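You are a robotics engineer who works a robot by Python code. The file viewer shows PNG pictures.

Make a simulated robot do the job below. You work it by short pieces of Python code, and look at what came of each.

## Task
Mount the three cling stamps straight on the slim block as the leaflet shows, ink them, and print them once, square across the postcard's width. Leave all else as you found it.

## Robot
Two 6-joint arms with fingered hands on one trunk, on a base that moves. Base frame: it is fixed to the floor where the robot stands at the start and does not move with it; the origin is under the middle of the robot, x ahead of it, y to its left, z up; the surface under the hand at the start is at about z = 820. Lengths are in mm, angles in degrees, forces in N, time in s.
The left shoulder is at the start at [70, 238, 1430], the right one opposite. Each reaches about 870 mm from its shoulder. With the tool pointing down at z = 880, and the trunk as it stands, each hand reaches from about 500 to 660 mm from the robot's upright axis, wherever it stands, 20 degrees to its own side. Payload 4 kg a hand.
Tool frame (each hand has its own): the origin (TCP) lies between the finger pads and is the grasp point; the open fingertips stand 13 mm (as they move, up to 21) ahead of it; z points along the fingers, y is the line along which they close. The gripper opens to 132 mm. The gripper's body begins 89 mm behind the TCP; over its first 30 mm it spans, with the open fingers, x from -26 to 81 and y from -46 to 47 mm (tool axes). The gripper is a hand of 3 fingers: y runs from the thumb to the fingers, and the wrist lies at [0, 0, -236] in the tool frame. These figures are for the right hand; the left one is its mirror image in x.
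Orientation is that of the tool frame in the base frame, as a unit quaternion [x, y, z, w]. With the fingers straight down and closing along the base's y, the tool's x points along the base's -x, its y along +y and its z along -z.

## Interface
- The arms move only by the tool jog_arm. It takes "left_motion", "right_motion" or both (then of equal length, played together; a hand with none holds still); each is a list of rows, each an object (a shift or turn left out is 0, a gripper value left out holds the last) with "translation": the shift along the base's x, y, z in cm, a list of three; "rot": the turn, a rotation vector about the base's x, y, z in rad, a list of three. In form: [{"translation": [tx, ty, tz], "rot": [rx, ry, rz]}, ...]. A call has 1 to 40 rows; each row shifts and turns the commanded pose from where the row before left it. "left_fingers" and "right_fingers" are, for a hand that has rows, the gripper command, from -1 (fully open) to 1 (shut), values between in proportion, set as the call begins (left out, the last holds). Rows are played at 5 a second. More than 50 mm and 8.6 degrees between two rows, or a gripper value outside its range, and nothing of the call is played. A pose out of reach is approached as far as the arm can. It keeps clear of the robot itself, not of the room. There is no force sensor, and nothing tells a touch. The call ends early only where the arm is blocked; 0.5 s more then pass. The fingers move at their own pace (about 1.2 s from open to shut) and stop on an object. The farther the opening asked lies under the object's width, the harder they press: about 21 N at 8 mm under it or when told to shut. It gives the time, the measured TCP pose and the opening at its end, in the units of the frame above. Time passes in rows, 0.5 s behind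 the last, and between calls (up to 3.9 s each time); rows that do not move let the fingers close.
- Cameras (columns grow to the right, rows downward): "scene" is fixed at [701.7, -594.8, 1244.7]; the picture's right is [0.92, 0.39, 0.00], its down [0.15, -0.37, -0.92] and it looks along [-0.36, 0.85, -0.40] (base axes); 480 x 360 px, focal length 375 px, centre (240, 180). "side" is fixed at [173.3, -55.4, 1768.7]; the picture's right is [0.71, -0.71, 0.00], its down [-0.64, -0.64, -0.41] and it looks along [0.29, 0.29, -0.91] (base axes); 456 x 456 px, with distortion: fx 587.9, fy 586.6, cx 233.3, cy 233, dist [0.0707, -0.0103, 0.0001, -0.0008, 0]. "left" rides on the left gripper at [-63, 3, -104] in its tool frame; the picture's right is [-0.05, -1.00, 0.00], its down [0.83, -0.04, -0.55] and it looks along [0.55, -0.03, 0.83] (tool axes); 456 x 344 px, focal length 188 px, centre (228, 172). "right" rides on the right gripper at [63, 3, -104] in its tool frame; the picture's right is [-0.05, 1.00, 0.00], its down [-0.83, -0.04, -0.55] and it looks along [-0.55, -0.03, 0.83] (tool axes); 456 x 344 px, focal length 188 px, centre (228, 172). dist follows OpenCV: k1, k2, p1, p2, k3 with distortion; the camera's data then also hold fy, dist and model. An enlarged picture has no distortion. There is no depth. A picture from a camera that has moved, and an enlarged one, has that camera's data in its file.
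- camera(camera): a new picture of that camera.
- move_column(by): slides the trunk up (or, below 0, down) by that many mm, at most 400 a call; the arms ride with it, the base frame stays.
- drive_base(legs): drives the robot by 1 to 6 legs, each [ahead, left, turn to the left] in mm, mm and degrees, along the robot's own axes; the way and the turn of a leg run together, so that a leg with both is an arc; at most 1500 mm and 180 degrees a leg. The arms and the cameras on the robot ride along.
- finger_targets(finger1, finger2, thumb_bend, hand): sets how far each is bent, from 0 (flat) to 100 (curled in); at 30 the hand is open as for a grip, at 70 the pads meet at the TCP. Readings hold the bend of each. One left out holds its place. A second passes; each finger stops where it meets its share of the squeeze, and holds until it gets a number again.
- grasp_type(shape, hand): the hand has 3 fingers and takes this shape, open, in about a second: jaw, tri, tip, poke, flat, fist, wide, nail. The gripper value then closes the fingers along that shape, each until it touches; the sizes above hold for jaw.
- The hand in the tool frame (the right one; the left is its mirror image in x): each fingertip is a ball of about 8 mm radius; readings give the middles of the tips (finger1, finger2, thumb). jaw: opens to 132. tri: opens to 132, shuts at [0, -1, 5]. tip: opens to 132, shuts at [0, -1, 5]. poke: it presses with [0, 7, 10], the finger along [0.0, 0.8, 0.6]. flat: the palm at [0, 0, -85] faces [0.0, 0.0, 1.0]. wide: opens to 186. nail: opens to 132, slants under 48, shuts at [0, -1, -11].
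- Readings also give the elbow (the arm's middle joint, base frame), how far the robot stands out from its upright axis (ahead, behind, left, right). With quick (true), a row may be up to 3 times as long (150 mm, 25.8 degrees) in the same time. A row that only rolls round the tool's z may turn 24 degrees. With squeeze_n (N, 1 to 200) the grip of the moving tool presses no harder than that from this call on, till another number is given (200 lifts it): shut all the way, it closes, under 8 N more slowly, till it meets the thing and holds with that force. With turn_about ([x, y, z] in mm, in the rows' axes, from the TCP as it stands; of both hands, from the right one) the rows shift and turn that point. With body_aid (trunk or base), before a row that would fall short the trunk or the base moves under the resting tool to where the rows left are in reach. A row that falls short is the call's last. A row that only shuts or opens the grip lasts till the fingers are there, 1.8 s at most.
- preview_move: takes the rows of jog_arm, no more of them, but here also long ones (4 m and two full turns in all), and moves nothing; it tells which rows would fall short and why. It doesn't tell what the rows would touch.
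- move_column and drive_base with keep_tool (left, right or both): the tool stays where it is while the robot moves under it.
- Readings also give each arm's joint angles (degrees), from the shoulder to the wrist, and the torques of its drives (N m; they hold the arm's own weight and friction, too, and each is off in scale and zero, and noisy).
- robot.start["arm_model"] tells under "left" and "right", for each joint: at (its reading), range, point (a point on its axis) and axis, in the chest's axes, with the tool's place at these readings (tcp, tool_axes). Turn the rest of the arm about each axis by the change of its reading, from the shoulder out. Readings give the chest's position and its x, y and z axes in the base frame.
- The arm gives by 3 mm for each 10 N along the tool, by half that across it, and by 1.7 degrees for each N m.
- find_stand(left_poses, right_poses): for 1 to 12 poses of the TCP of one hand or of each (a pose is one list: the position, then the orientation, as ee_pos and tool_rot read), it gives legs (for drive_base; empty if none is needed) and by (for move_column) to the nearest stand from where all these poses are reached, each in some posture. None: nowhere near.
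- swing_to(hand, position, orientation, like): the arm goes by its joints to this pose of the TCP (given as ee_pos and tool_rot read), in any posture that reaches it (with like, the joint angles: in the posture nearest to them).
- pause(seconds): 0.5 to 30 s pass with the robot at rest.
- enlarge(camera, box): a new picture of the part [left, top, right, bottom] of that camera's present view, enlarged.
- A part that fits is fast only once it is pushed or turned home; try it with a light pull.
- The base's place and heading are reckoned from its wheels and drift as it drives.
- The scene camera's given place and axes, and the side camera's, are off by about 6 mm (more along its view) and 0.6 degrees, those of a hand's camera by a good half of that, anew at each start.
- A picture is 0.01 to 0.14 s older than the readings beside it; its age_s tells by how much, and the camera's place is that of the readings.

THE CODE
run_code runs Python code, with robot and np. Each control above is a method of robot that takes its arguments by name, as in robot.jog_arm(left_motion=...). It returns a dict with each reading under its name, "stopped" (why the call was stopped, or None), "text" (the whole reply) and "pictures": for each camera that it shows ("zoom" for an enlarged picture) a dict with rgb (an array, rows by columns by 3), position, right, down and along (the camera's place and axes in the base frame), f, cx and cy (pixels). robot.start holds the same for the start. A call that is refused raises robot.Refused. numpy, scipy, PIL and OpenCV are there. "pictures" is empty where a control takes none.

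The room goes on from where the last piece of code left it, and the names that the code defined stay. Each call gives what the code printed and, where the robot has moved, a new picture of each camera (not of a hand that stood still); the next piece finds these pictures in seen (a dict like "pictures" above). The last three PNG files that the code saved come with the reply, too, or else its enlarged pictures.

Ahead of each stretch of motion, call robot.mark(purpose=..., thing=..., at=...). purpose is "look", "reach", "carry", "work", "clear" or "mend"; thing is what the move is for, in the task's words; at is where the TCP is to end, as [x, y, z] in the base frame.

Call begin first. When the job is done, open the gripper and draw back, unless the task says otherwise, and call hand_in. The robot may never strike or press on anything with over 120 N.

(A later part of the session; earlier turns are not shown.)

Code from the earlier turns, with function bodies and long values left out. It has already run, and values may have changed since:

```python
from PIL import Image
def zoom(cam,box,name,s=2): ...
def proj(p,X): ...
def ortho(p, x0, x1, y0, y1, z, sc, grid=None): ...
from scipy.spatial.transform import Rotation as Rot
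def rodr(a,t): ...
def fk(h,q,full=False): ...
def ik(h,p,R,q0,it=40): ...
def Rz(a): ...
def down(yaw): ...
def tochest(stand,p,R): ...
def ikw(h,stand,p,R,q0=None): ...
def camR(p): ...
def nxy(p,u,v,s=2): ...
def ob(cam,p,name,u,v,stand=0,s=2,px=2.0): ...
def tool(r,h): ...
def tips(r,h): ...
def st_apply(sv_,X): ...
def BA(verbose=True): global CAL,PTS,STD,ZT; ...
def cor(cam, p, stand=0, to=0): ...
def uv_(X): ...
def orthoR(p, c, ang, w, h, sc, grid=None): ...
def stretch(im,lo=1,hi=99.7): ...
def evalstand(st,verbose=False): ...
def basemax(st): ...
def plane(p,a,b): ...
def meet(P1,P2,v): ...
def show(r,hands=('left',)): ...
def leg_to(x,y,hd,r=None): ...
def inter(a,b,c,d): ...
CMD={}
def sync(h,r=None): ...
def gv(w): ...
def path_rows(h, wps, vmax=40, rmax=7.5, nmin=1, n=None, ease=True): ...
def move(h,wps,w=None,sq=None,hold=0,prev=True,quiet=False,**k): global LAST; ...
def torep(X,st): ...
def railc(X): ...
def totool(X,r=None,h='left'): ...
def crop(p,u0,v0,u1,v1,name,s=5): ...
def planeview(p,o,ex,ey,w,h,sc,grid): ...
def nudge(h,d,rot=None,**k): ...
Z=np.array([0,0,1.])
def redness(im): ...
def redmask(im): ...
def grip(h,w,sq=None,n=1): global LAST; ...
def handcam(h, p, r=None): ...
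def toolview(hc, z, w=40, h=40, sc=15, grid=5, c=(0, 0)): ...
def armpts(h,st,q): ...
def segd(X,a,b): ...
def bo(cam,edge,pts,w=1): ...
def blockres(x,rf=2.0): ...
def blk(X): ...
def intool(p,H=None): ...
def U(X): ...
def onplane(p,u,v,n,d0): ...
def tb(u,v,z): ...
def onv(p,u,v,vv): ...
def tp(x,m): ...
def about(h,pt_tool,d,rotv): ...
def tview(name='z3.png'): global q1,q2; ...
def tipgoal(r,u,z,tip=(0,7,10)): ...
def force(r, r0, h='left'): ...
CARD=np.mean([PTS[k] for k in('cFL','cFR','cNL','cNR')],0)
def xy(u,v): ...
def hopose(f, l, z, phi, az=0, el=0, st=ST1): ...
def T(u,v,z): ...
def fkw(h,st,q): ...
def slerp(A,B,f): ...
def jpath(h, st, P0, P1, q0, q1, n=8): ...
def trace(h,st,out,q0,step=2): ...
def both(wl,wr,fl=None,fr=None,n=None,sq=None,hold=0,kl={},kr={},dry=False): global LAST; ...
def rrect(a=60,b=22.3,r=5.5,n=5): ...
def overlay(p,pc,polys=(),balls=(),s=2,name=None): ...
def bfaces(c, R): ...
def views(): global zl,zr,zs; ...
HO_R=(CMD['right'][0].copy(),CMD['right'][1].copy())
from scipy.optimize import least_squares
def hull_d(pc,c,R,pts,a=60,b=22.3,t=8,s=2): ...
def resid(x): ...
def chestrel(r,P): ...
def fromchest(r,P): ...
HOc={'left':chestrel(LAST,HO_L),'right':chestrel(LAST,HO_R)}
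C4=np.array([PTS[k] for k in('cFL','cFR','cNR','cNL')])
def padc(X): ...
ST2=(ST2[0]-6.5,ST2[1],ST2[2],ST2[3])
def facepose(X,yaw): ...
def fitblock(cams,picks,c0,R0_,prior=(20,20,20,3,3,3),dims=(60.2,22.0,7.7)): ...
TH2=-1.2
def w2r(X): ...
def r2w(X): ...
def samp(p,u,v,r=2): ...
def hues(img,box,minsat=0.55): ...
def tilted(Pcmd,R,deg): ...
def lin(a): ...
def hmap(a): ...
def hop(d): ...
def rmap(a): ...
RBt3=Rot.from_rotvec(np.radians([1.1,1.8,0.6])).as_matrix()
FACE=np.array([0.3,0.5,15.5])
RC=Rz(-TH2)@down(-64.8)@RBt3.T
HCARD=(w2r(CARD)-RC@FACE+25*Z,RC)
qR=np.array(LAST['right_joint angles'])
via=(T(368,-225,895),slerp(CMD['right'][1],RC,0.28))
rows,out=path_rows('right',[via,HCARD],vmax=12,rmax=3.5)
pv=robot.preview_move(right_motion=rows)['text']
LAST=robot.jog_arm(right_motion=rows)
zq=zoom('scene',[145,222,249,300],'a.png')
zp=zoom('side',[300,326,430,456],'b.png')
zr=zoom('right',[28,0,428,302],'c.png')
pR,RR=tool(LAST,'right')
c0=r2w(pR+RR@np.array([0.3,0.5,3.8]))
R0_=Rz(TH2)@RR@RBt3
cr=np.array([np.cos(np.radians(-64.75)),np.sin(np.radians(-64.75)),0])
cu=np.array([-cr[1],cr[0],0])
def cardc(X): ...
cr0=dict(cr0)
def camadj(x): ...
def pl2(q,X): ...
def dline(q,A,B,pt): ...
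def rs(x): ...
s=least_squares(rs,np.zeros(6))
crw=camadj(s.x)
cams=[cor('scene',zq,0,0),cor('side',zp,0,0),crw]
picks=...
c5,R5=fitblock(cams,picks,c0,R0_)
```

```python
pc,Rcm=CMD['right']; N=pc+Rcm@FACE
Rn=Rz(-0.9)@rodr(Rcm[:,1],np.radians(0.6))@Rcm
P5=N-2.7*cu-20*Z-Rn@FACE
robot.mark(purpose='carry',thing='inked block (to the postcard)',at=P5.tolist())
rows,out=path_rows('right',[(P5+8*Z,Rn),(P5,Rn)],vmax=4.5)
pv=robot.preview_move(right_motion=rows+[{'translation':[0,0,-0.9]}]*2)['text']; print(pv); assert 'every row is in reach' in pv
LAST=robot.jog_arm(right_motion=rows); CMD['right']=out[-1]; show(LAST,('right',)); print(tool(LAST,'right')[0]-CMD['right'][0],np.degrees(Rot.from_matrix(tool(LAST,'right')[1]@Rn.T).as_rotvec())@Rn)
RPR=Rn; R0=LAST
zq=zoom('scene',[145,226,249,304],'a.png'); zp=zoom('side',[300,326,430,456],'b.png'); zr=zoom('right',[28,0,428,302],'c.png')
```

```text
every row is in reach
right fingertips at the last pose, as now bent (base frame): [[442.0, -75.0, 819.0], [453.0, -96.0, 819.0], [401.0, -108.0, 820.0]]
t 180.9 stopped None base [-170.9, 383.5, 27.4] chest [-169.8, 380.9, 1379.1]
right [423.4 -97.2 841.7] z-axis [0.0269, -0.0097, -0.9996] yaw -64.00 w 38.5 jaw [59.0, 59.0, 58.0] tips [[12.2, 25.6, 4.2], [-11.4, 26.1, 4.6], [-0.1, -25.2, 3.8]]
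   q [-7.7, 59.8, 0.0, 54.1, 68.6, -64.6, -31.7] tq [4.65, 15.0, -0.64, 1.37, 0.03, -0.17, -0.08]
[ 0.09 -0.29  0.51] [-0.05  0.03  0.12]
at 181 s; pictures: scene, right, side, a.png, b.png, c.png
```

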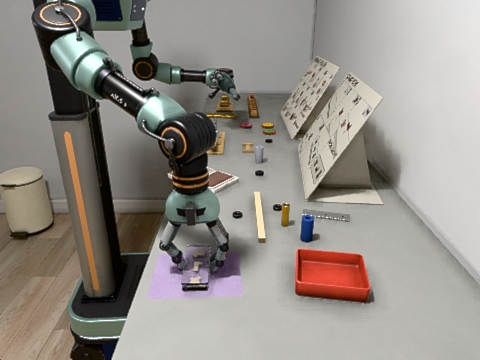

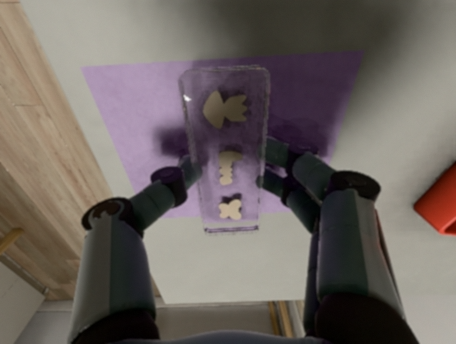

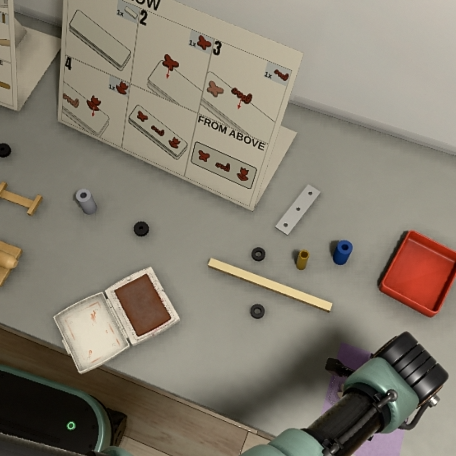

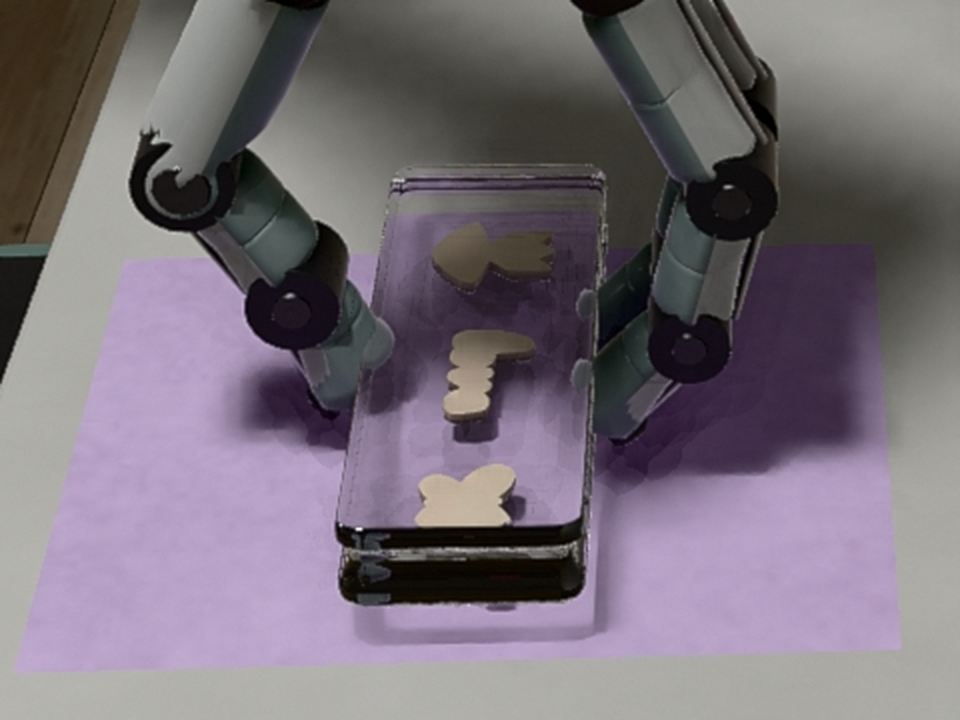

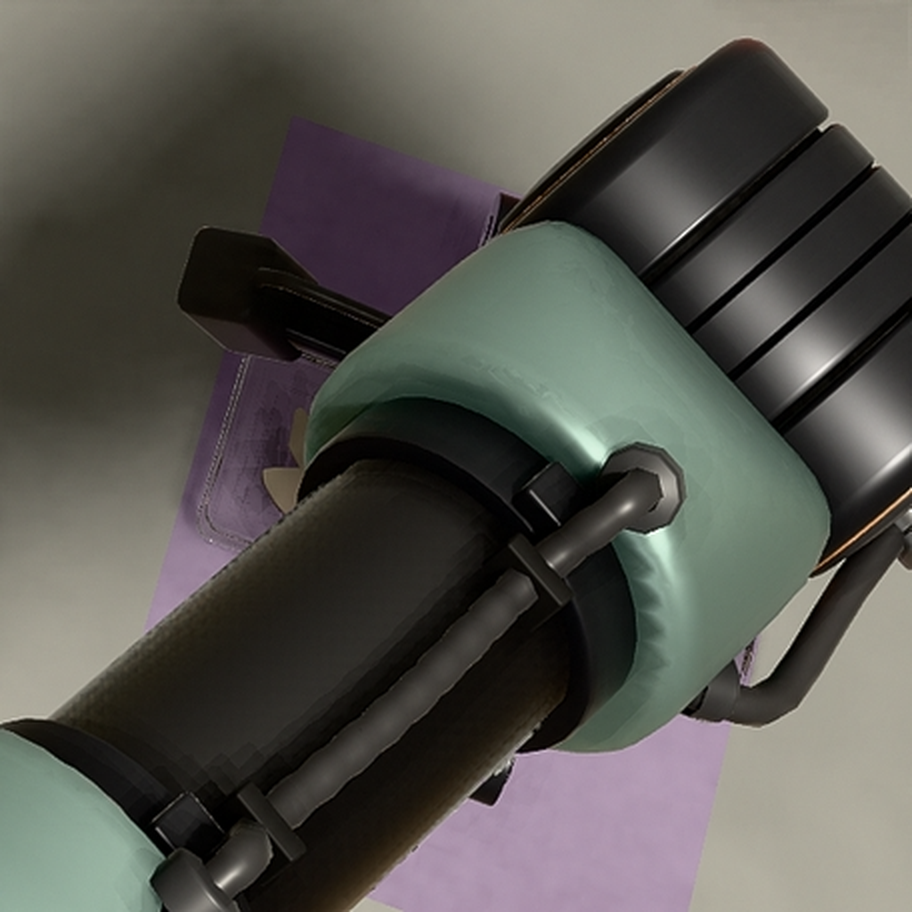

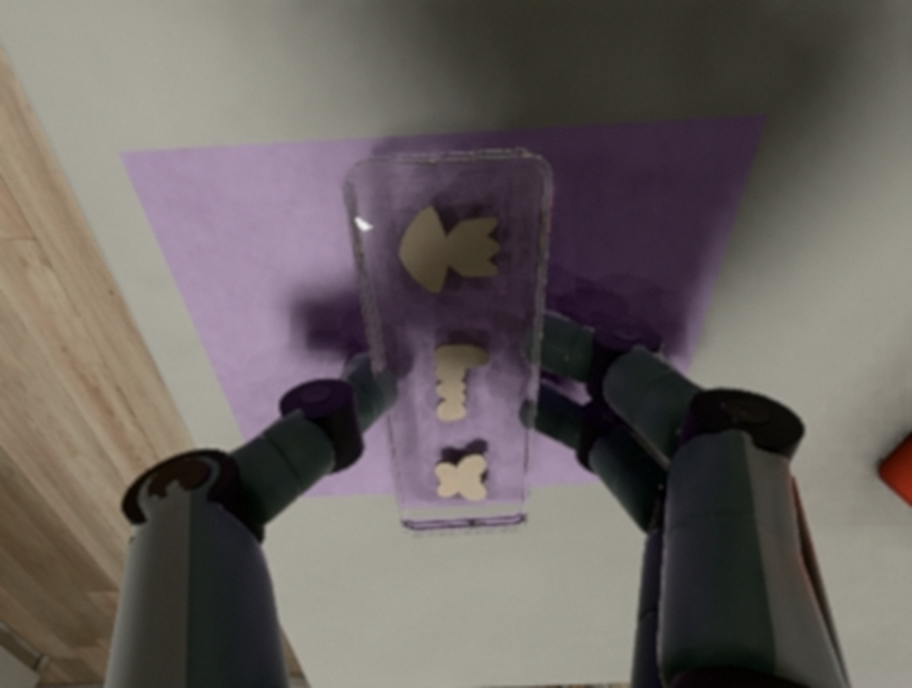

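```python
pR,RR=tool(LAST,'right'); c0=r2w(pR+RR@np.array([0.3,0.5,3.8])); R0_=Rz(TH2)@RR@RBt3
cams=[cor('scene',zq,0,0),cor('side',zp,0,0)]
picks=[[(389,186),(335,522),(339,585),(368,604),(565,600),(587,578),(607,185),(592,500),(420,165),(588,163)],[(236,358),(197,515),(220,548),(757,655)]]
c6,R6=fitblock(cams,picks,c0,R0_,dims=(60.0,22.0,7.6)); print(cardc(c0),cardc(c6)); print('block r heading',np.degrees(np.arctan2(R6[1,0],R6[0,0]))-180,'r rise',np.degrees(R6[2,0]),'u rise',np.degrees(R6[2,1]))
overlay(zq,cams[0],bfaces(c6,R6)+[(C4,(0,255,255))],name='a.png')
```

```text
shift [ 3.01  1.95 -0.4 ] rot (block axes) [ 0.74 -0.72 -0.96] sd [0.13 0.16 0.2  0.56 0.19 0.13]
[ 0.3  1.4  1.3 -0.3  0.2  0.9  2.6  1.5 -0.2  0.6  2.9 -0.9  3.   1.8]
[ -0.    -2.97 839.12] [ -0.48   0.59 838.72]
block r heading -64.83940350973691 r rise -0.08768477968703949 u rise -0.6896156801323564
at 181 s; pictures: a.png
```

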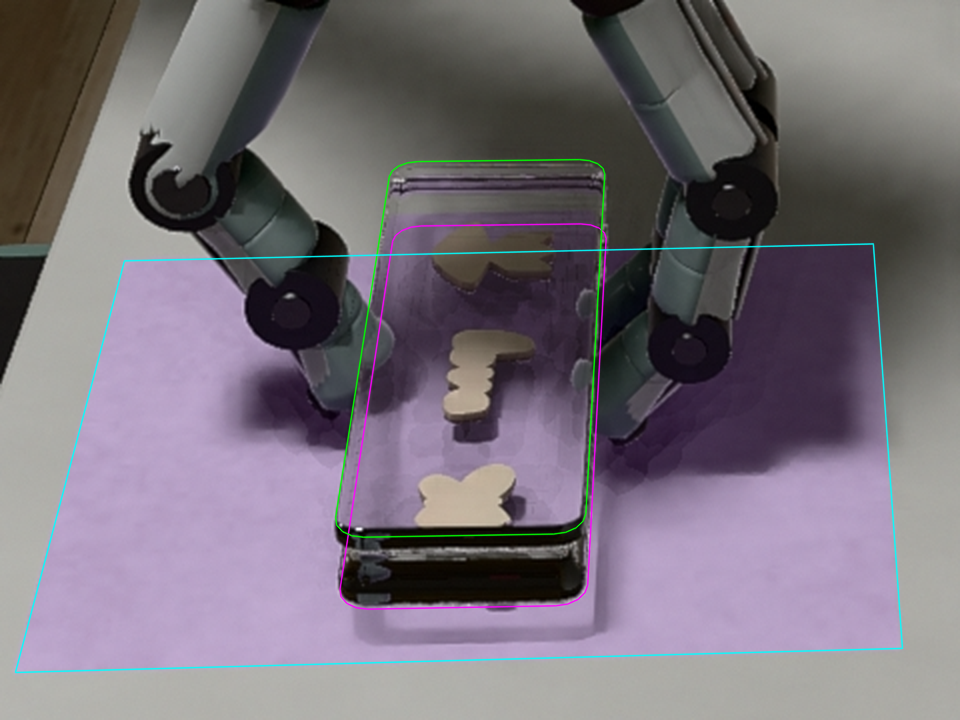

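```python
ds=(2,2,1.5,1.5,2,2,2,1.5,1.2,0,0,0)
robot.mark(purpose='work',thing='print the stamps on the postcard',at=(CMD['right'][0]-5*Z).tolist())
LAST=robot.jog_arm(right_motion=[{'translation':[0,0,-d/10]} for d in ds]); CMD['right']=(CMD['right'][0]-sum(ds)*Z,RPR); show(LAST,('right',))
print(tool(LAST,'right')[0]-CMD['right'][0],np.degrees(Rot.from_matrix(tool(LAST,'right')[1]@RPR.T).as_rotvec())@RPR,force(LAST,R0,'right'))
zq=zoom('scene',[145,226,249,304],'a.png'); zp=zoom('side',[300,326,430,456],'b.png'); zr=zoom('right',[28,0,428,302],'c.png')
```

```text
t 183.4 stopped None base [-170.9, 383.5, 27.4] chest [-174.6, 383.9, 1378.8]
right [423.5 -96.2 834.7] z-axis [0.0337, -0.014, -0.9993] yaw -63.89 w 38.6 jaw [60.0, 60.0, 58.0] tips [[12.2, 25.6, 4.2], [-11.9, 24.9, 4.4], [-0.1, -25.2, 3.8]]
   q [-4.8, 57.8, 0.0, 51.0, 66.3, -64.7, -33.6] tq [1.04, 7.7, -0.63, 0.76, 0.16, 0.37, -0.05]
[0.19 0.71 9.21] [-0.29 -0.36  0.02] [-2.76 -0.22 17.44]
at 183 s; pictures: scene, right, side, a.png, b.png, c.png
```

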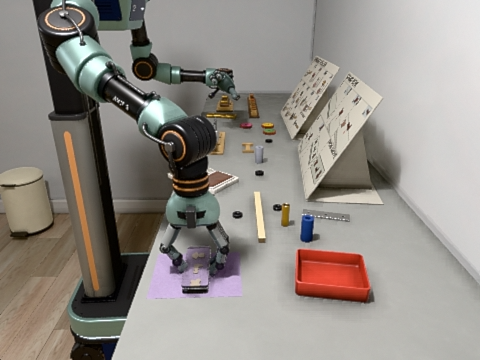

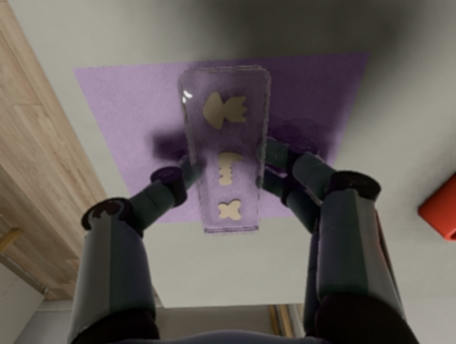

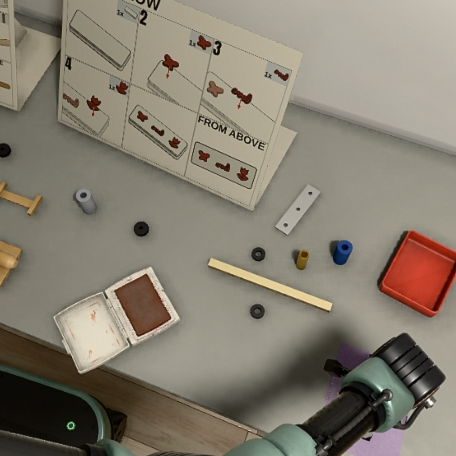

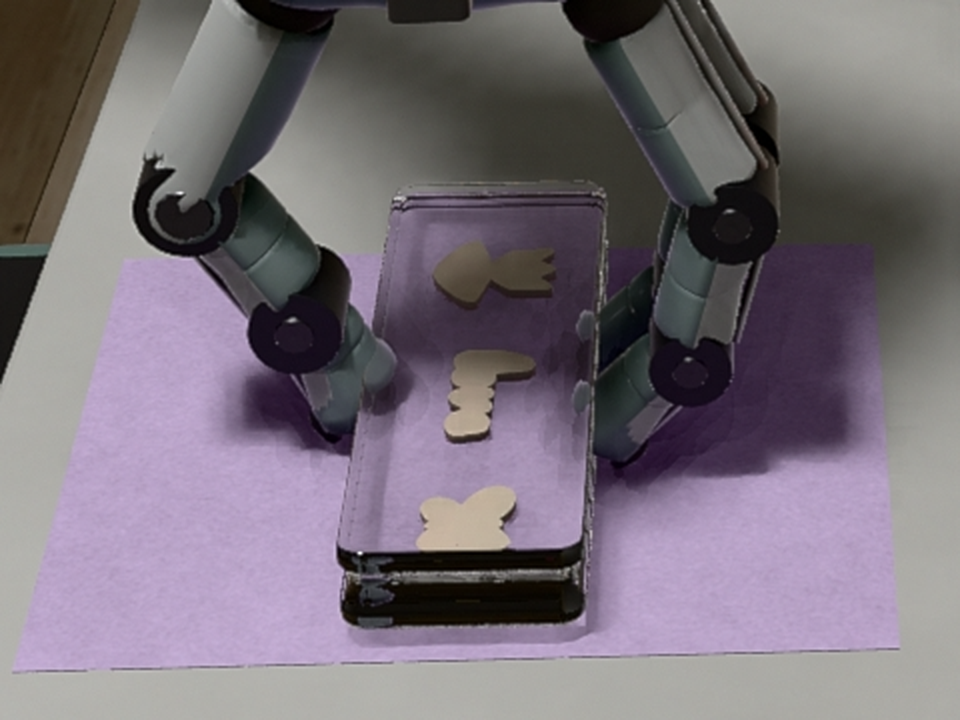

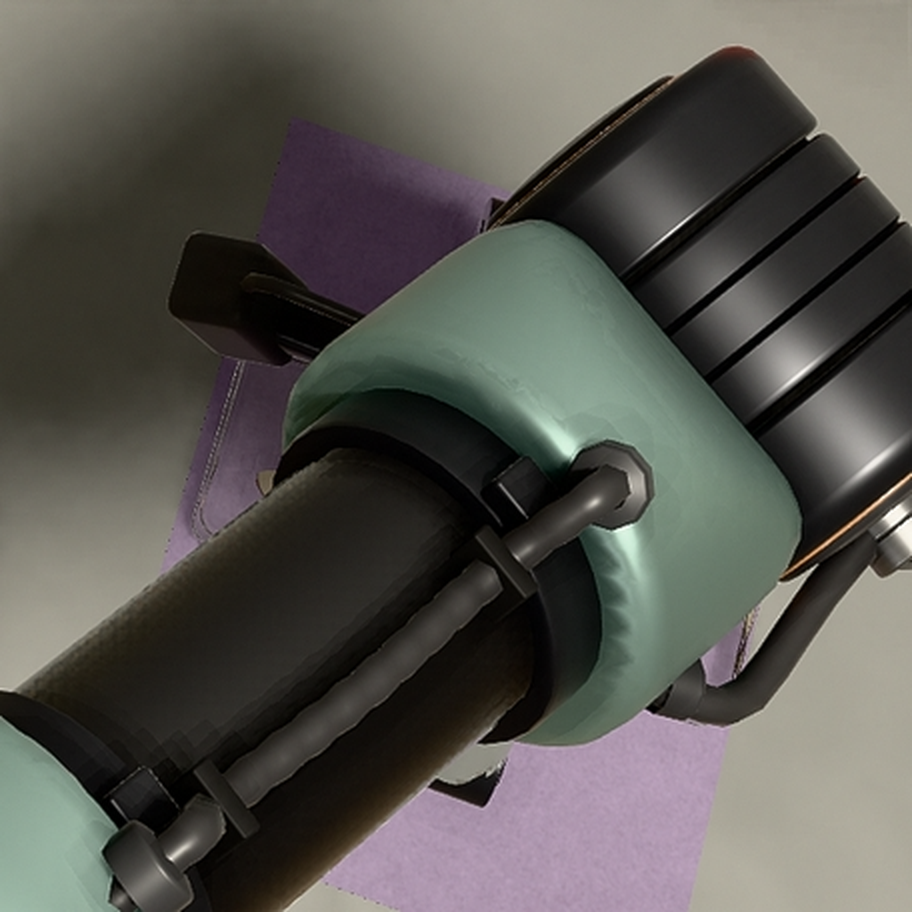

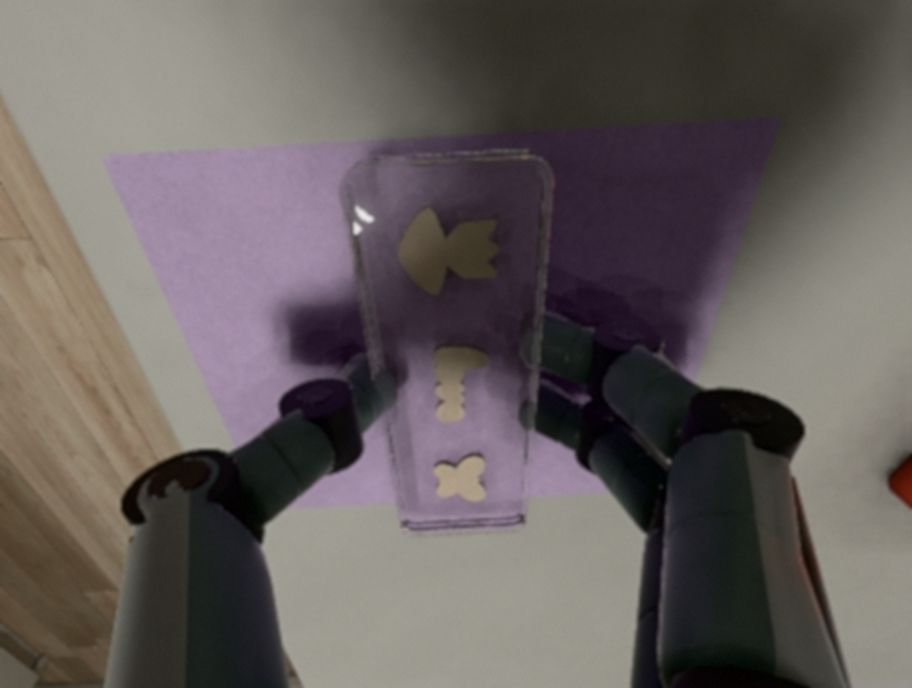

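```python
ds=(1.4,1.4,1.2,0,0,0)
LAST=robot.jog_arm(right_motion=[{'translation':[0,0,-d/10]} for d in ds]); CMD['right']=(CMD['right'][0]-sum(ds)*Z,RPR); show(LAST,('right',))
print(tool(LAST,'right')[0]-CMD['right'][0],np.degrees(Rot.from_matrix(tool(LAST,'right')[1]@RPR.T).as_rotvec())@RPR,force(LAST,R0,'right'))
zq=zoom('scene',[145,226,249,304],'a.png')
assert tool(LAST,'right')[0][2]>832
us=(1.6,1.6,1.6,1.4,1.4,1.2,1.2,1.2,1.2,1.5,3,5,8,8,4)
robot.mark(purpose='clear',thing='postcard (lift the block off the print)',at=(CMD['right'][0]+sum(us)*Z).tolist())
LAST=robot.jog_arm(right_motion=[{'translation':[0,0,d/10]} for d in us]); CMD['right']=(CMD['right'][0]+sum(us)*Z,RPR); show(LAST,('right',))
print(tool(LAST,'right')[0]-CMD['right'][0])
zq=zoom('scene',[145,226,249,304],'b.png'); zr=zoom('right',[98,20,358,260],'c.png')
```

```text
t 184.7 stopped None base [-170.9, 383.5, 27.4] chest [-175.0, 385.6, 1378.4]
right [423.8 -96.1 834.3] z-axis [0.0326, -0.0157, -0.9993] yaw -63.99 w 39.3 jaw [60.0, 60.0, 58.0] tips [[11.7, 25.9, 3.9], [-11.9, 24.9, 4.4], [-0.2, -26.9, 2.9]]
   q [-4.0, 57.4, 0.0, 50.2, 65.8, -64.8, -34.2] tq [-0.28, 4.75, -0.69, 0.16, 0.19, 0.49, -0.05]
[ 0.49  0.81 12.81] [-0.19 -0.42  0.11] [-3.48 -0.18 24.22]
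t 188.0 stopped None base [-170.9, 383.5, 27.4] chest [-170.8, 381.7, 1379.6]
right [425.  -96.7 863.3] z-axis [0.0286, -0.0108, -0.9995] yaw -64.00 w 38.5 jaw [60.0, 60.0, 58.0] tips [[12.2, 25.6, 4.5], [-12.0, 25.9, 4.7], [-0.2, -26.2, 3.3]]
   q [-12.5, 64.1, 0.0, 59.2, 73.2, -64.4, -28.3] tq [4.49, 14.35, -0.64, 0.68, 0.02, -0.22, -0.09]
[ 1.69  0.21 -0.09]
at 188 s; pictures: scene, right, side, a.png, b.png, c.png
```

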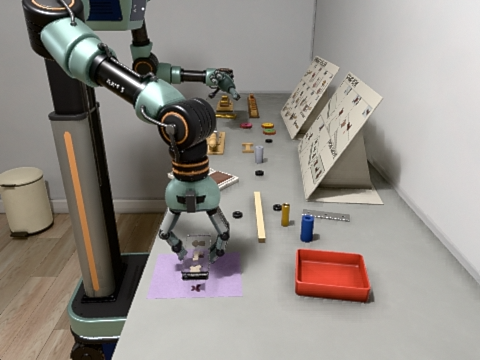

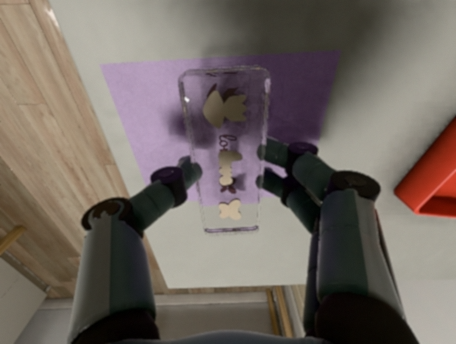

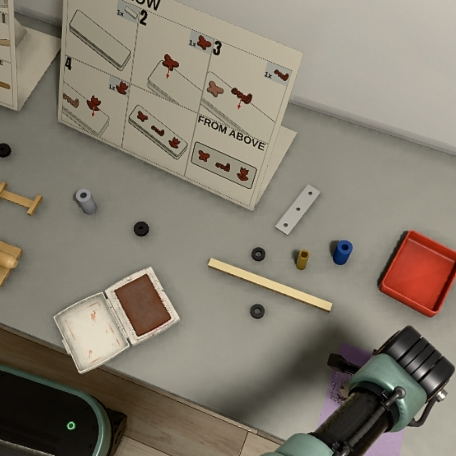

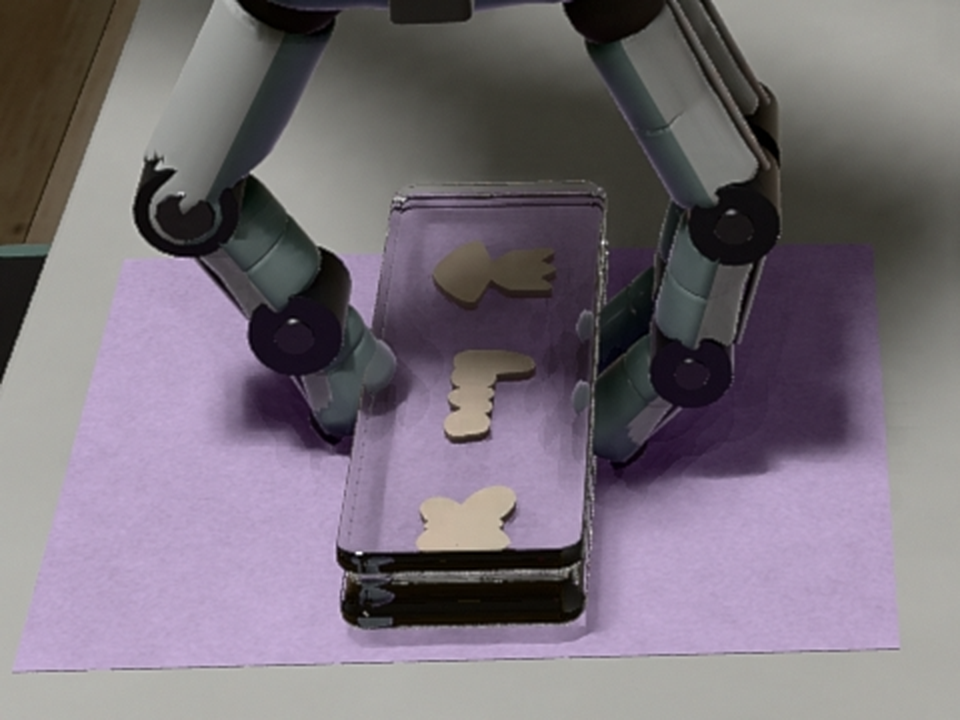

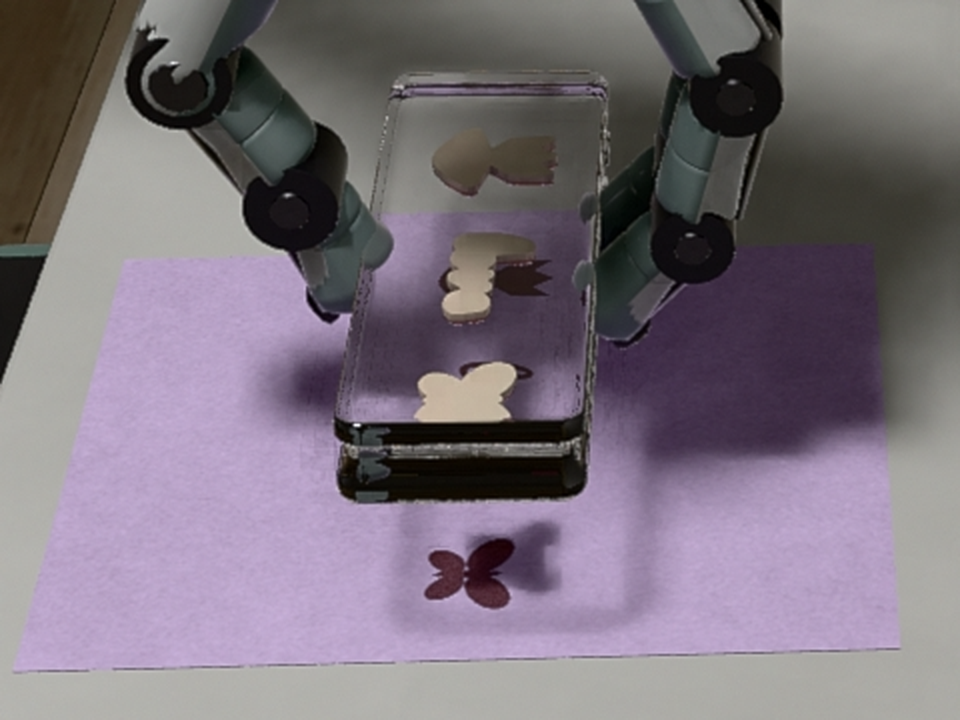

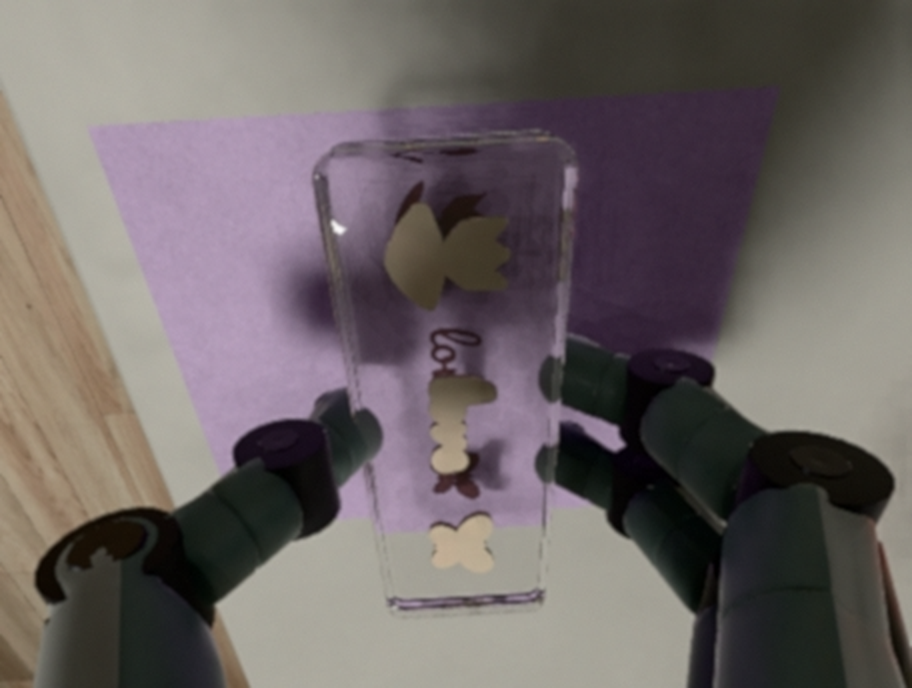

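```python
qR=np.array(LAST['right_joint angles']); qHO=np.array([-1.2,1.2,0,93.1,92.0,-88.7,46.9])
HO2=fromchest(LAST,HOc['right']); HO2=(HO2[0]+[-6.0,0,-1.5],HO2[1])
WJ=jpath('right',ST2,CMD['right'],HO2,qR,qHO,10)
rows,out=path_rows('right',WJ,vmax=36,rmax=6.5); trace('right',ST2,out,qR,2)
lt=tips(LAST,'left'); corners=np.array([[a,b,c_] for a in(-60,0,60) for b in(-23,23) for c_ in(-4,16)])
print([round(min(np.linalg.norm(p+R@k-t) for k in corners for t in lt)) for p,R in out][-8:],[round(min((p+R@k)[2] for k in corners)) for p,R in out])
print(len(rows),robot.preview_move(right_motion=rows)['text'])
```

```text
0 tcp [ 352. -254.  863.] wr [ 347. -249. 1099.] cam [ 350. -189.  966.] el [ 105.  -93. 1230.] tilt 2 [-10.  63.   0.  57.  72. -66. -30.] 0.0 49
2 tcp [ 355. -220.  847.] wr [ 350. -232. 1082.] cam [ 356. -162.  954.] el [ 103.  -86. 1217.] tilt 3 [ -9.  60.   0.  59.  72. -67. -27.] 0.0 48
4 tcp [ 362. -156.  823.] wr [ 354. -199. 1055.] cam [ 366. -113.  937.] el [ 100.  -73. 1195.] tilt 11 [ -9.  56.   0.  61.  74. -69. -21.] 0.0 46
6 tcp [369. -89. 807.] wr [ 359. -163. 1031.] cam [378. -63. 926.] el [  97.  -57. 1174.] tilt 18 [ -9.  51.   0.  64.  76. -70. -14.] 0.0 45
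8 tcp [376. -21. 799.] wr [ 365. -124. 1011.] cam [390. -13. 920.] el [  95.  -38. 1153.] tilt 26 [ -8.  46.   0.  67.  78. -72.  -8.] 0.0 43
10 tcp [384.  47. 801.] wr [372. -84. 997.] cam [402.  37. 921.] el [  94.  -18. 1134.] tilt 34 [ -7.  41.   0.  70.  80. -74.  -2.] 0.0 41
12 tcp [392. 115. 810.] wr [379. -42. 986.] cam [413.  87. 927.] el [  94.    6. 1116.] tilt 42 [ -6.  35.   0.  73.  81. -76.   5.] 0.0 39
14 tcp [398. 181. 829.] wr [387.   1. 981.] cam [424. 136. 939.] el [  95.   31. 1100.] tilt 50 [ -5.  30.   0.  76.  83. -78.  11.] 0.0 37
16 tcp [404. 244. 856.] wr [394.  44. 981.] cam [434. 182. 956.] el [  96.   58. 1086.] tilt 58 [ -4.  25.   0.  79.  85. -80.  18.] 0.0 35
18 tcp [408. 303. 891.] wr [401.  87. 987.] cam [443. 227. 980.] el [  97.   87. 1075.] tilt 66 [ -4.  19.   0.  82.  87. -82.  25.] 0.0 33
20 tcp [410. 357. 933.] wr [408. 130. 997.] cam [ 450.  269. 1008.] el [  99.  118. 1066.] tilt 74 [ -3.  13.   0.  85.  88. -84.  32.] 0.0 31
22 tcp [410. 405. 983.] wr [ 415.  171. 1014.] cam [ 456.  309. 1041.] el [ 102.  150. 1061.] tilt 82 [ -2.   8.   0.  88.  90. -86.  39.] 0.0 29
24 tcp [ 407.  441. 1031.] wr [ 420.  205. 1032.] cam [ 459.  340. 1074.] el [ 105.  180. 1058.] tilt 90 [ -1.   2.   0.  91.  92. -88.  45.] 0.0 25
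25 tcp [ 406.  447. 1041.] wr [ 420.  212. 1036.] cam [ 459.  346. 1081.] el [ 105.  187. 1058.] tilt 91 [ -0.   1.   0.  92.  92. -89.  46.] 0.0 24
min margin 24.158524776872444
[187, 160, 137, 121, 102, 85, 72, 61] [846, 841, 827, 810, 796, 783, 773, 764, 757, 754, 752, 752, 755, 762, 769, 780, 793, 809, 827, 847, 870, 894, 921, 949, 972, 982]
25 every row is in reach
right fingertips at the last pose, as now bent (base frame): [[223.0, 586.0, 1031.0], [207.0, 580.0, 1014.0], [183.0, 565.0, 1059.0]]
at 188 s; pictures: scene, side
```

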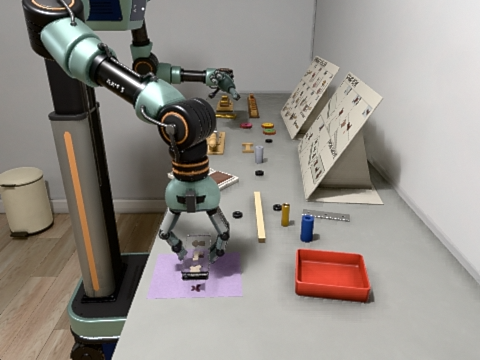

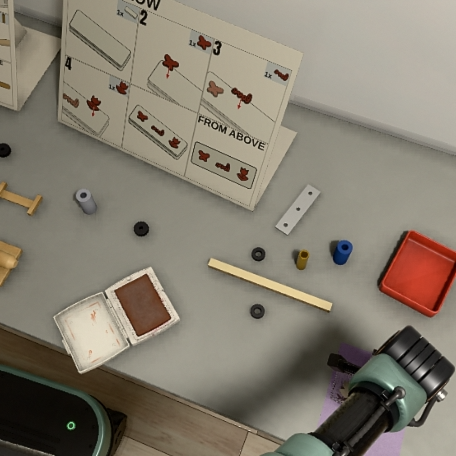

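```python
Ra=CMD['right'][1]; Rb_=HO2[1]
W=[(T(375,-205,888),slerp(Ra,Rb_,0.07)),(T(412,-30,925),slerp(Ra,Rb_,0.33)),(T(416,200,975),slerp(Ra,Rb_,0.68)),HO2]
rows,out=path_rows('right',W,vmax=36,rmax=6.5); trace('right',ST2,out,qR,2)
print([round(min(np.linalg.norm(p+R@k-t) for k in corners for t in lt)) for p,R in out][-8:],[round(min((p+R@k)[2] for k in corners)) for p,R in out])
pv=robot.preview_move(right_motion=rows)['text']; print(len(rows),pv)
```

```text
0 tcp [ 352. -254.  863.] wr [ 347. -249. 1099.] cam [ 350. -189.  966.] el [ 105.  -93. 1230.] tilt 2 [-10.  63.   0.  57.  72. -66. -30.] 0.0 49
2 tcp [ 367. -223.  881.] wr [ 370. -234. 1116.] cam [ 370. -165.  987.] el [ 110.  -94. 1232.] tilt 3 [ -8.  63.   0.  61.  72. -72. -25.] 0.0 43
4 tcp [ 389. -162.  900.] wr [ 406. -206. 1131.] cam [ 402. -119. 1013.] el [ 127.  -84. 1218.] tilt 12 [ -1.  60.   0.  64.  72. -84. -18.] 0.0 31
6 tcp [403. -94. 913.] wr [ 432. -173. 1134.] cam [ 426.  -70. 1030.] el [ 140.  -70. 1201.] tilt 21 [  4.  56.   0.  67.  74. -93. -11.] 0.0 22
8 tcp [413. -26. 926.] wr [ 451. -138. 1130.] cam [ 445.  -21. 1043.] el [ 151.  -54. 1183.] tilt 30 [  7.  51.   0.  69.  77. -99.  -2.] 0.0 16
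10 tcp [418.  41. 940.] wr [ 463. -103. 1121.] cam [ 458.   26. 1054.] el [ 157.  -37. 1166.] tilt 40 [   8.   47.    0.   72.   82. -103.    7.] 0.0 12
12 tcp [418. 109. 954.] wr [ 466.  -64. 1108.] cam [ 465.   75. 1061.] el [ 155.  -19. 1147.] tilt 49 [   7.   42.    0.   76.   89. -103.   17.] 0.0 12
14 tcp [416. 177. 969.] wr [ 463.  -20. 1091.] cam [ 468.  124. 1066.] el [ 149.    5. 1126.] tilt 59 [   6.   37.    0.   80.   94. -101.   25.] 0.0 14
16 tcp [415. 244. 986.] wr [ 457.   30. 1076.] cam [ 470.  176. 1070.] el [ 142.   35. 1105.] tilt 67 [  5.  30.   0.  84.  97. -99.  33.] 0.0 16
18 tcp [ 413.  311. 1003.] wr [ 449.   85. 1063.] cam [ 469.  230. 1075.] el [ 133.   75. 1084.] tilt 75 [  3.  22.   0.  88.  97. -95.  39.] 0.0 20
20 tcp [ 411.  378. 1021.] wr [ 437.  145. 1050.] cam [ 466.  285. 1078.] el [ 121.  125. 1067.] tilt 83 [  1.  12.   0.  91.  96. -92.  44.] 0.0 23
22 tcp [ 407.  436. 1037.] wr [ 423.  200. 1038.] cam [ 460.  335. 1081.] el [ 108.  176. 1059.] tilt 90 [ -0.   3.   0.  92.  93. -89.  46.] 0.0 26
23 tcp [ 406.  447. 1041.] wr [ 420.  212. 1036.] cam [ 459.  346. 1081.] el [ 105.  187. 1058.] tilt 91 [ -0.   1.   0.  92.  92. -89.  46.] 0.0 24
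min margin 11.70558377348216
[245, 217, 190, 165, 132, 100, 75, 61] [846, 853, 861, 868, 871, 874, 875, 877, 880, 883, 887, 891, 896, 902, 908, 915, 923, 931, 940, 949, 959, 970, 978, 982]
23 every row is in reach
right fingertips at the last pose, as now bent (base frame): [[223.0, 586.0, 1031.0], [207.0, 580.0, 1014.0], [183.0, 565.0, 1059.0]]
at 188 s; pictures: scene, side
```

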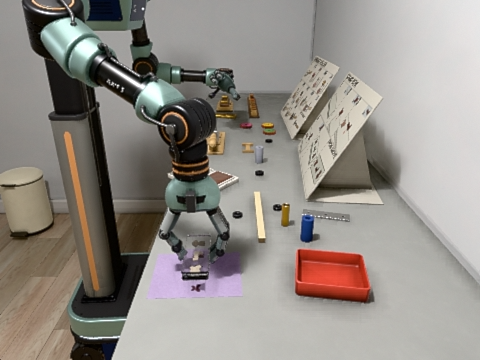

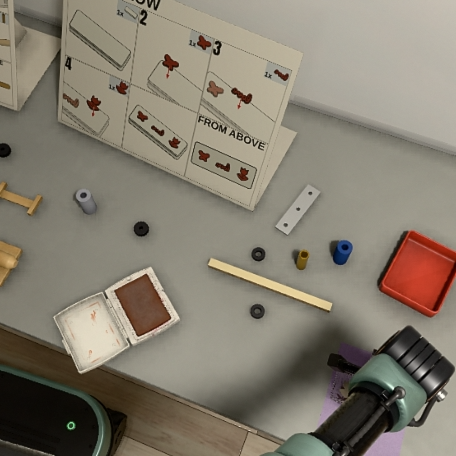

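```python
assert 'every row is in reach' in pv
robot.mark(purpose='carry',thing='slim block (back to the left hand, to lay it stamps up)',at=HO2[0].tolist())
LAST=robot.jog_arm(right_motion=rows); CMD['right']=out[-1]; show(LAST,('right','left')); print(tool(LAST,'right')[0]-CMD['right'][0])
zp=robot.enlarge(camera='side',box=[320,350,420,450])['pictures']['zoom']; zq=robot.enlarge(camera='scene',box=[145,236,249,314])['pictures']['zoom']
Image.fromarray(np.hstack([orthoR(cor('side',zp,0,0),CARD,25.2,140,170,5,None),orthoR(cor('scene',zq,0,0),CARD,25.2,140,170,5,None)])).save('a.png')
zp2=robot.enlarge(camera='side',box=[325,362,410,447])['pictures']['zoom']
Image.fromarray(orthoR(cor('side',zp2,0,0),CARD,25.2,132,50,10,10)).save('b.png')
zl=zoom('left',[160,60,300,220],'c.png')
```

```text
t 193.7 stopped None base [-170.9, 383.5, 27.4] chest [-171.4, 383.2, 1379.6]
right [ 200.1  571.7 1040.2] z-axis [-0.4418, 0.897, 0.0144] yaw -62.94 w 38.2 jaw [59.0, 59.0, 58.0] tips [[12.2, 25.6, 4.5], [-12.0, 25.9, 4.7], [-0.2, -26.2, 3.3]]
   q [-1.0, 0.9, 0.0, 92.7, 91.8, -88.5, 46.9] tq [7.65, -0.37, -0.64, 5.81, 1.2, -0.11, -0.11]
left [ 137.5  629.1 1015. ] z-axis [0.4596, -0.8881, 0.0012] yaw 117.30 w 65.2 jaw [50.0, 50.0, 50.0] tips [[-12.1, 41.4, 5.0], [12.3, 41.0, 5.2], [-0.1, -42.5, 4.0]]
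   q [-4.3, 12.1, 0.0, 90.6, 102.1, -90.2, -139.2] tq [7.82, 1.96, -0.22, 8.15, 0.83, -0.06, -0.01]
[-0.04  1.44 -0.57]
at 194 s; pictures: scene, right, side, a.png, b.png, c.png
```

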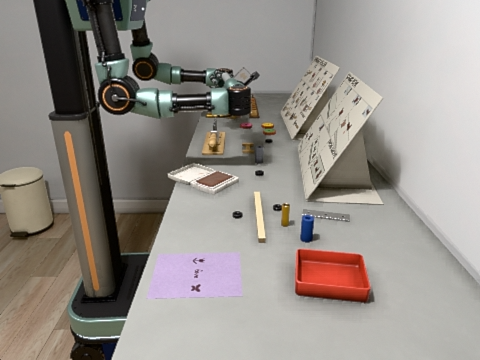

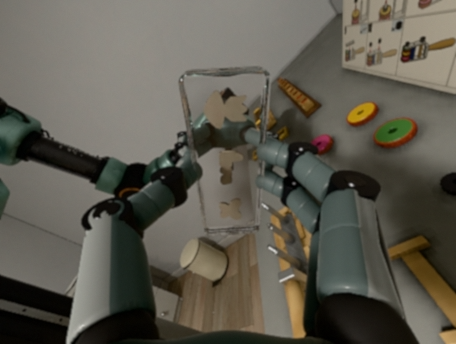

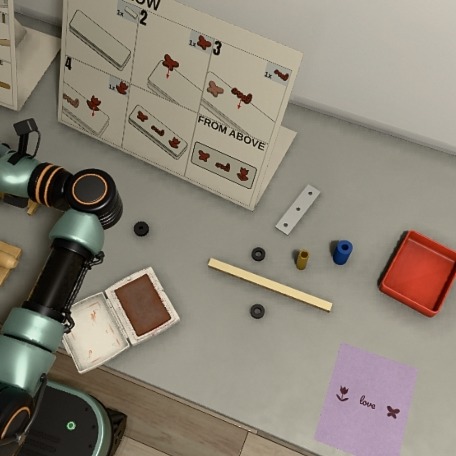

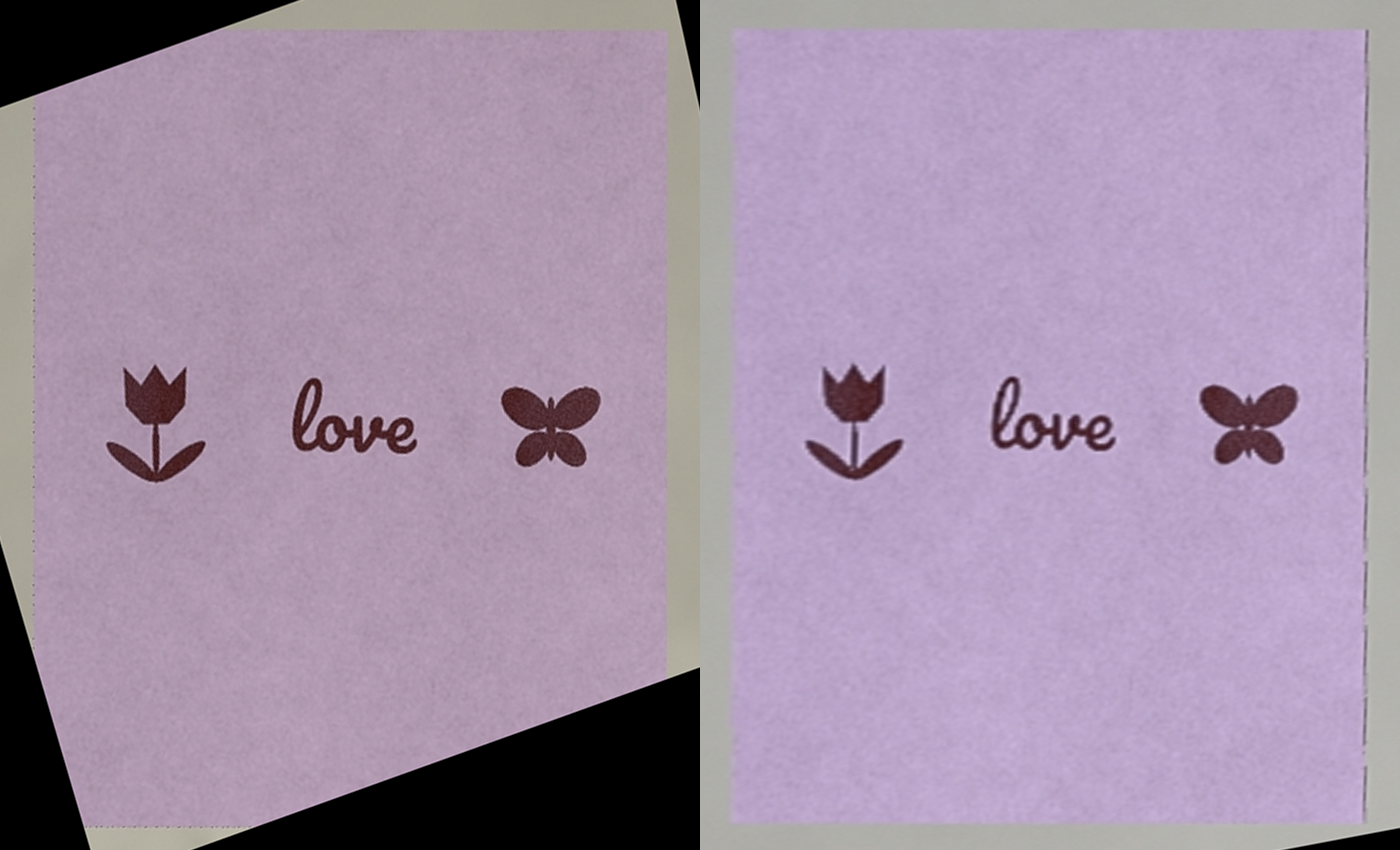

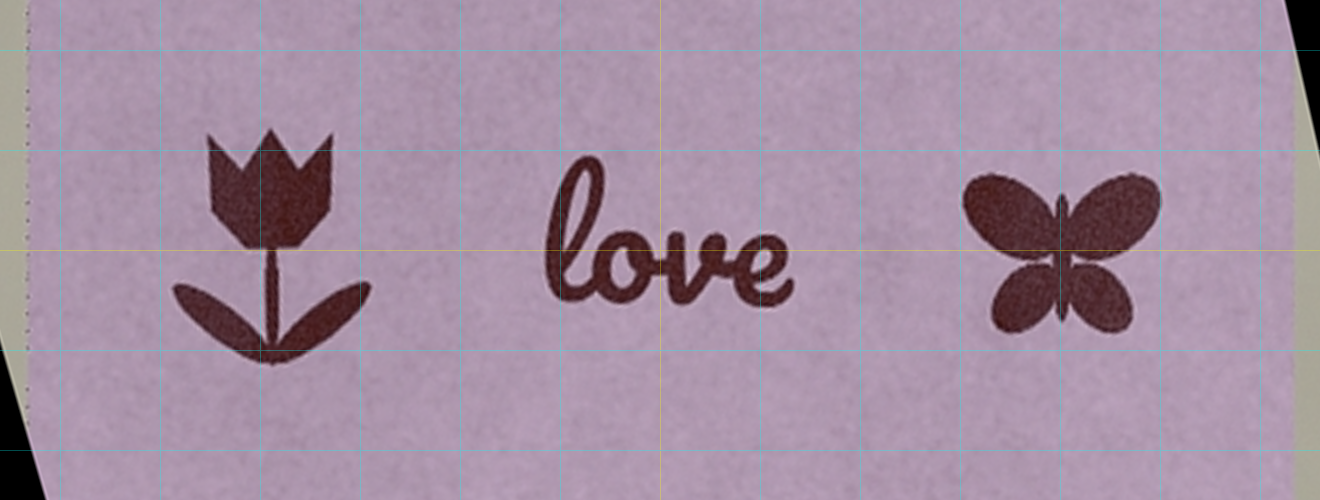

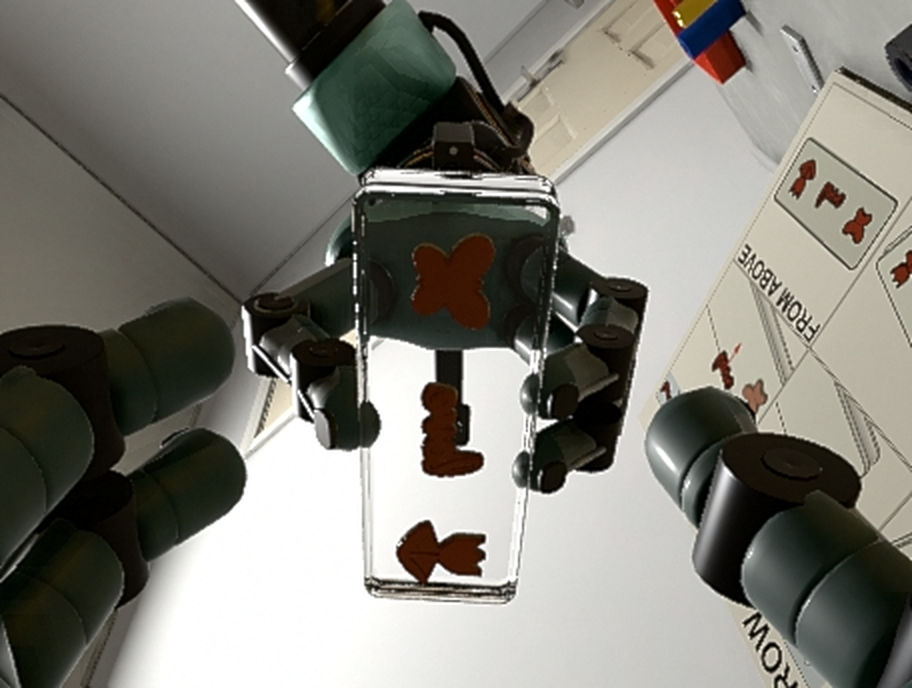

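```python
mid=(*xy(0,100),2.0)
l1=leg_to(*mid); l2=leg_to(88,-59,-20.5,r={'robot x, y, heading':list(mid)})
robot.mark(purpose='carry',thing='slim block (back to its place)',at=HO_R[0].tolist())
LAST=robot.drive_base(legs=[l1,l2]); show(LAST,('left','right'))
for h in('left','right'): sync(h)
zs=robot.enlarge(camera='scene',box=[150,146,250,226])['pictures']['zoom']; zl=robot.enlarge(camera='left',box=[160,60,300,220])['pictures']['zoom']
pR,RR=tool(LAST,'right'); pL,RL=tool(LAST,'left')
c=pR+RR@np.array([0.3,1.0,3.3]); R=RR@RBt3; bl=list(tips(LAST,'left'))+list(tips(LAST,'right'))
overlay(zs,cor('scene',zs,0,1),bfaces(c,R),bl,name='a.png'); overlay(zl,cor('left',zl,1,1),bfaces(c,R),bl,name='b.png')
print('block in left tool',RL.T@(c-pL),np.degrees(Rot.from_matrix(RL.T@R@np.diag([1,-1,-1.])).as_rotvec()))
```

```text
t 197.7 stopped None base [87.7, -66.1, -19.9] chest [93.1, -68.6, 1379.3]
left [ 481.7 -129.8 1015.3] z-axis [-0.345, -0.9386, 0.0024] yaw 69.68 w 65.5 jaw [50.0, 50.0, 50.0] tips [[-12.1, 41.4, 5.0], [12.3, 41.0, 5.2], [-0.1, -42.5, 4.0]]
   q [-4.4, 12.1, 0.0, 90.7, 102.1, -90.2, -139.2] tq [7.4, 2.46, -0.39, 8.3, 0.83, 0.03, 0.0]
right [ 481.1 -215.5 1040.7] z-axis [0.3613, 0.9323, 0.0143] yaw -110.36 w 38.2 jaw [60.0, 59.0, 58.0] tips [[12.2, 25.6, 4.5], [-12.0, 25.9, 4.7], [-0.2, -26.2, 3.3]]
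   q [-1.1, 1.0, 0.0, 92.9, 91.8, -88.5, 47.0] tq [6.67, -0.64, -0.62, 6.37, 1.1, -0.11, -0.03]
block in left tool [38.69 -3.9  77.42] [ 1.07 -3.19 -1.03]
at 198 s; pictures: scene, right, left, side, a.png, b.png
```

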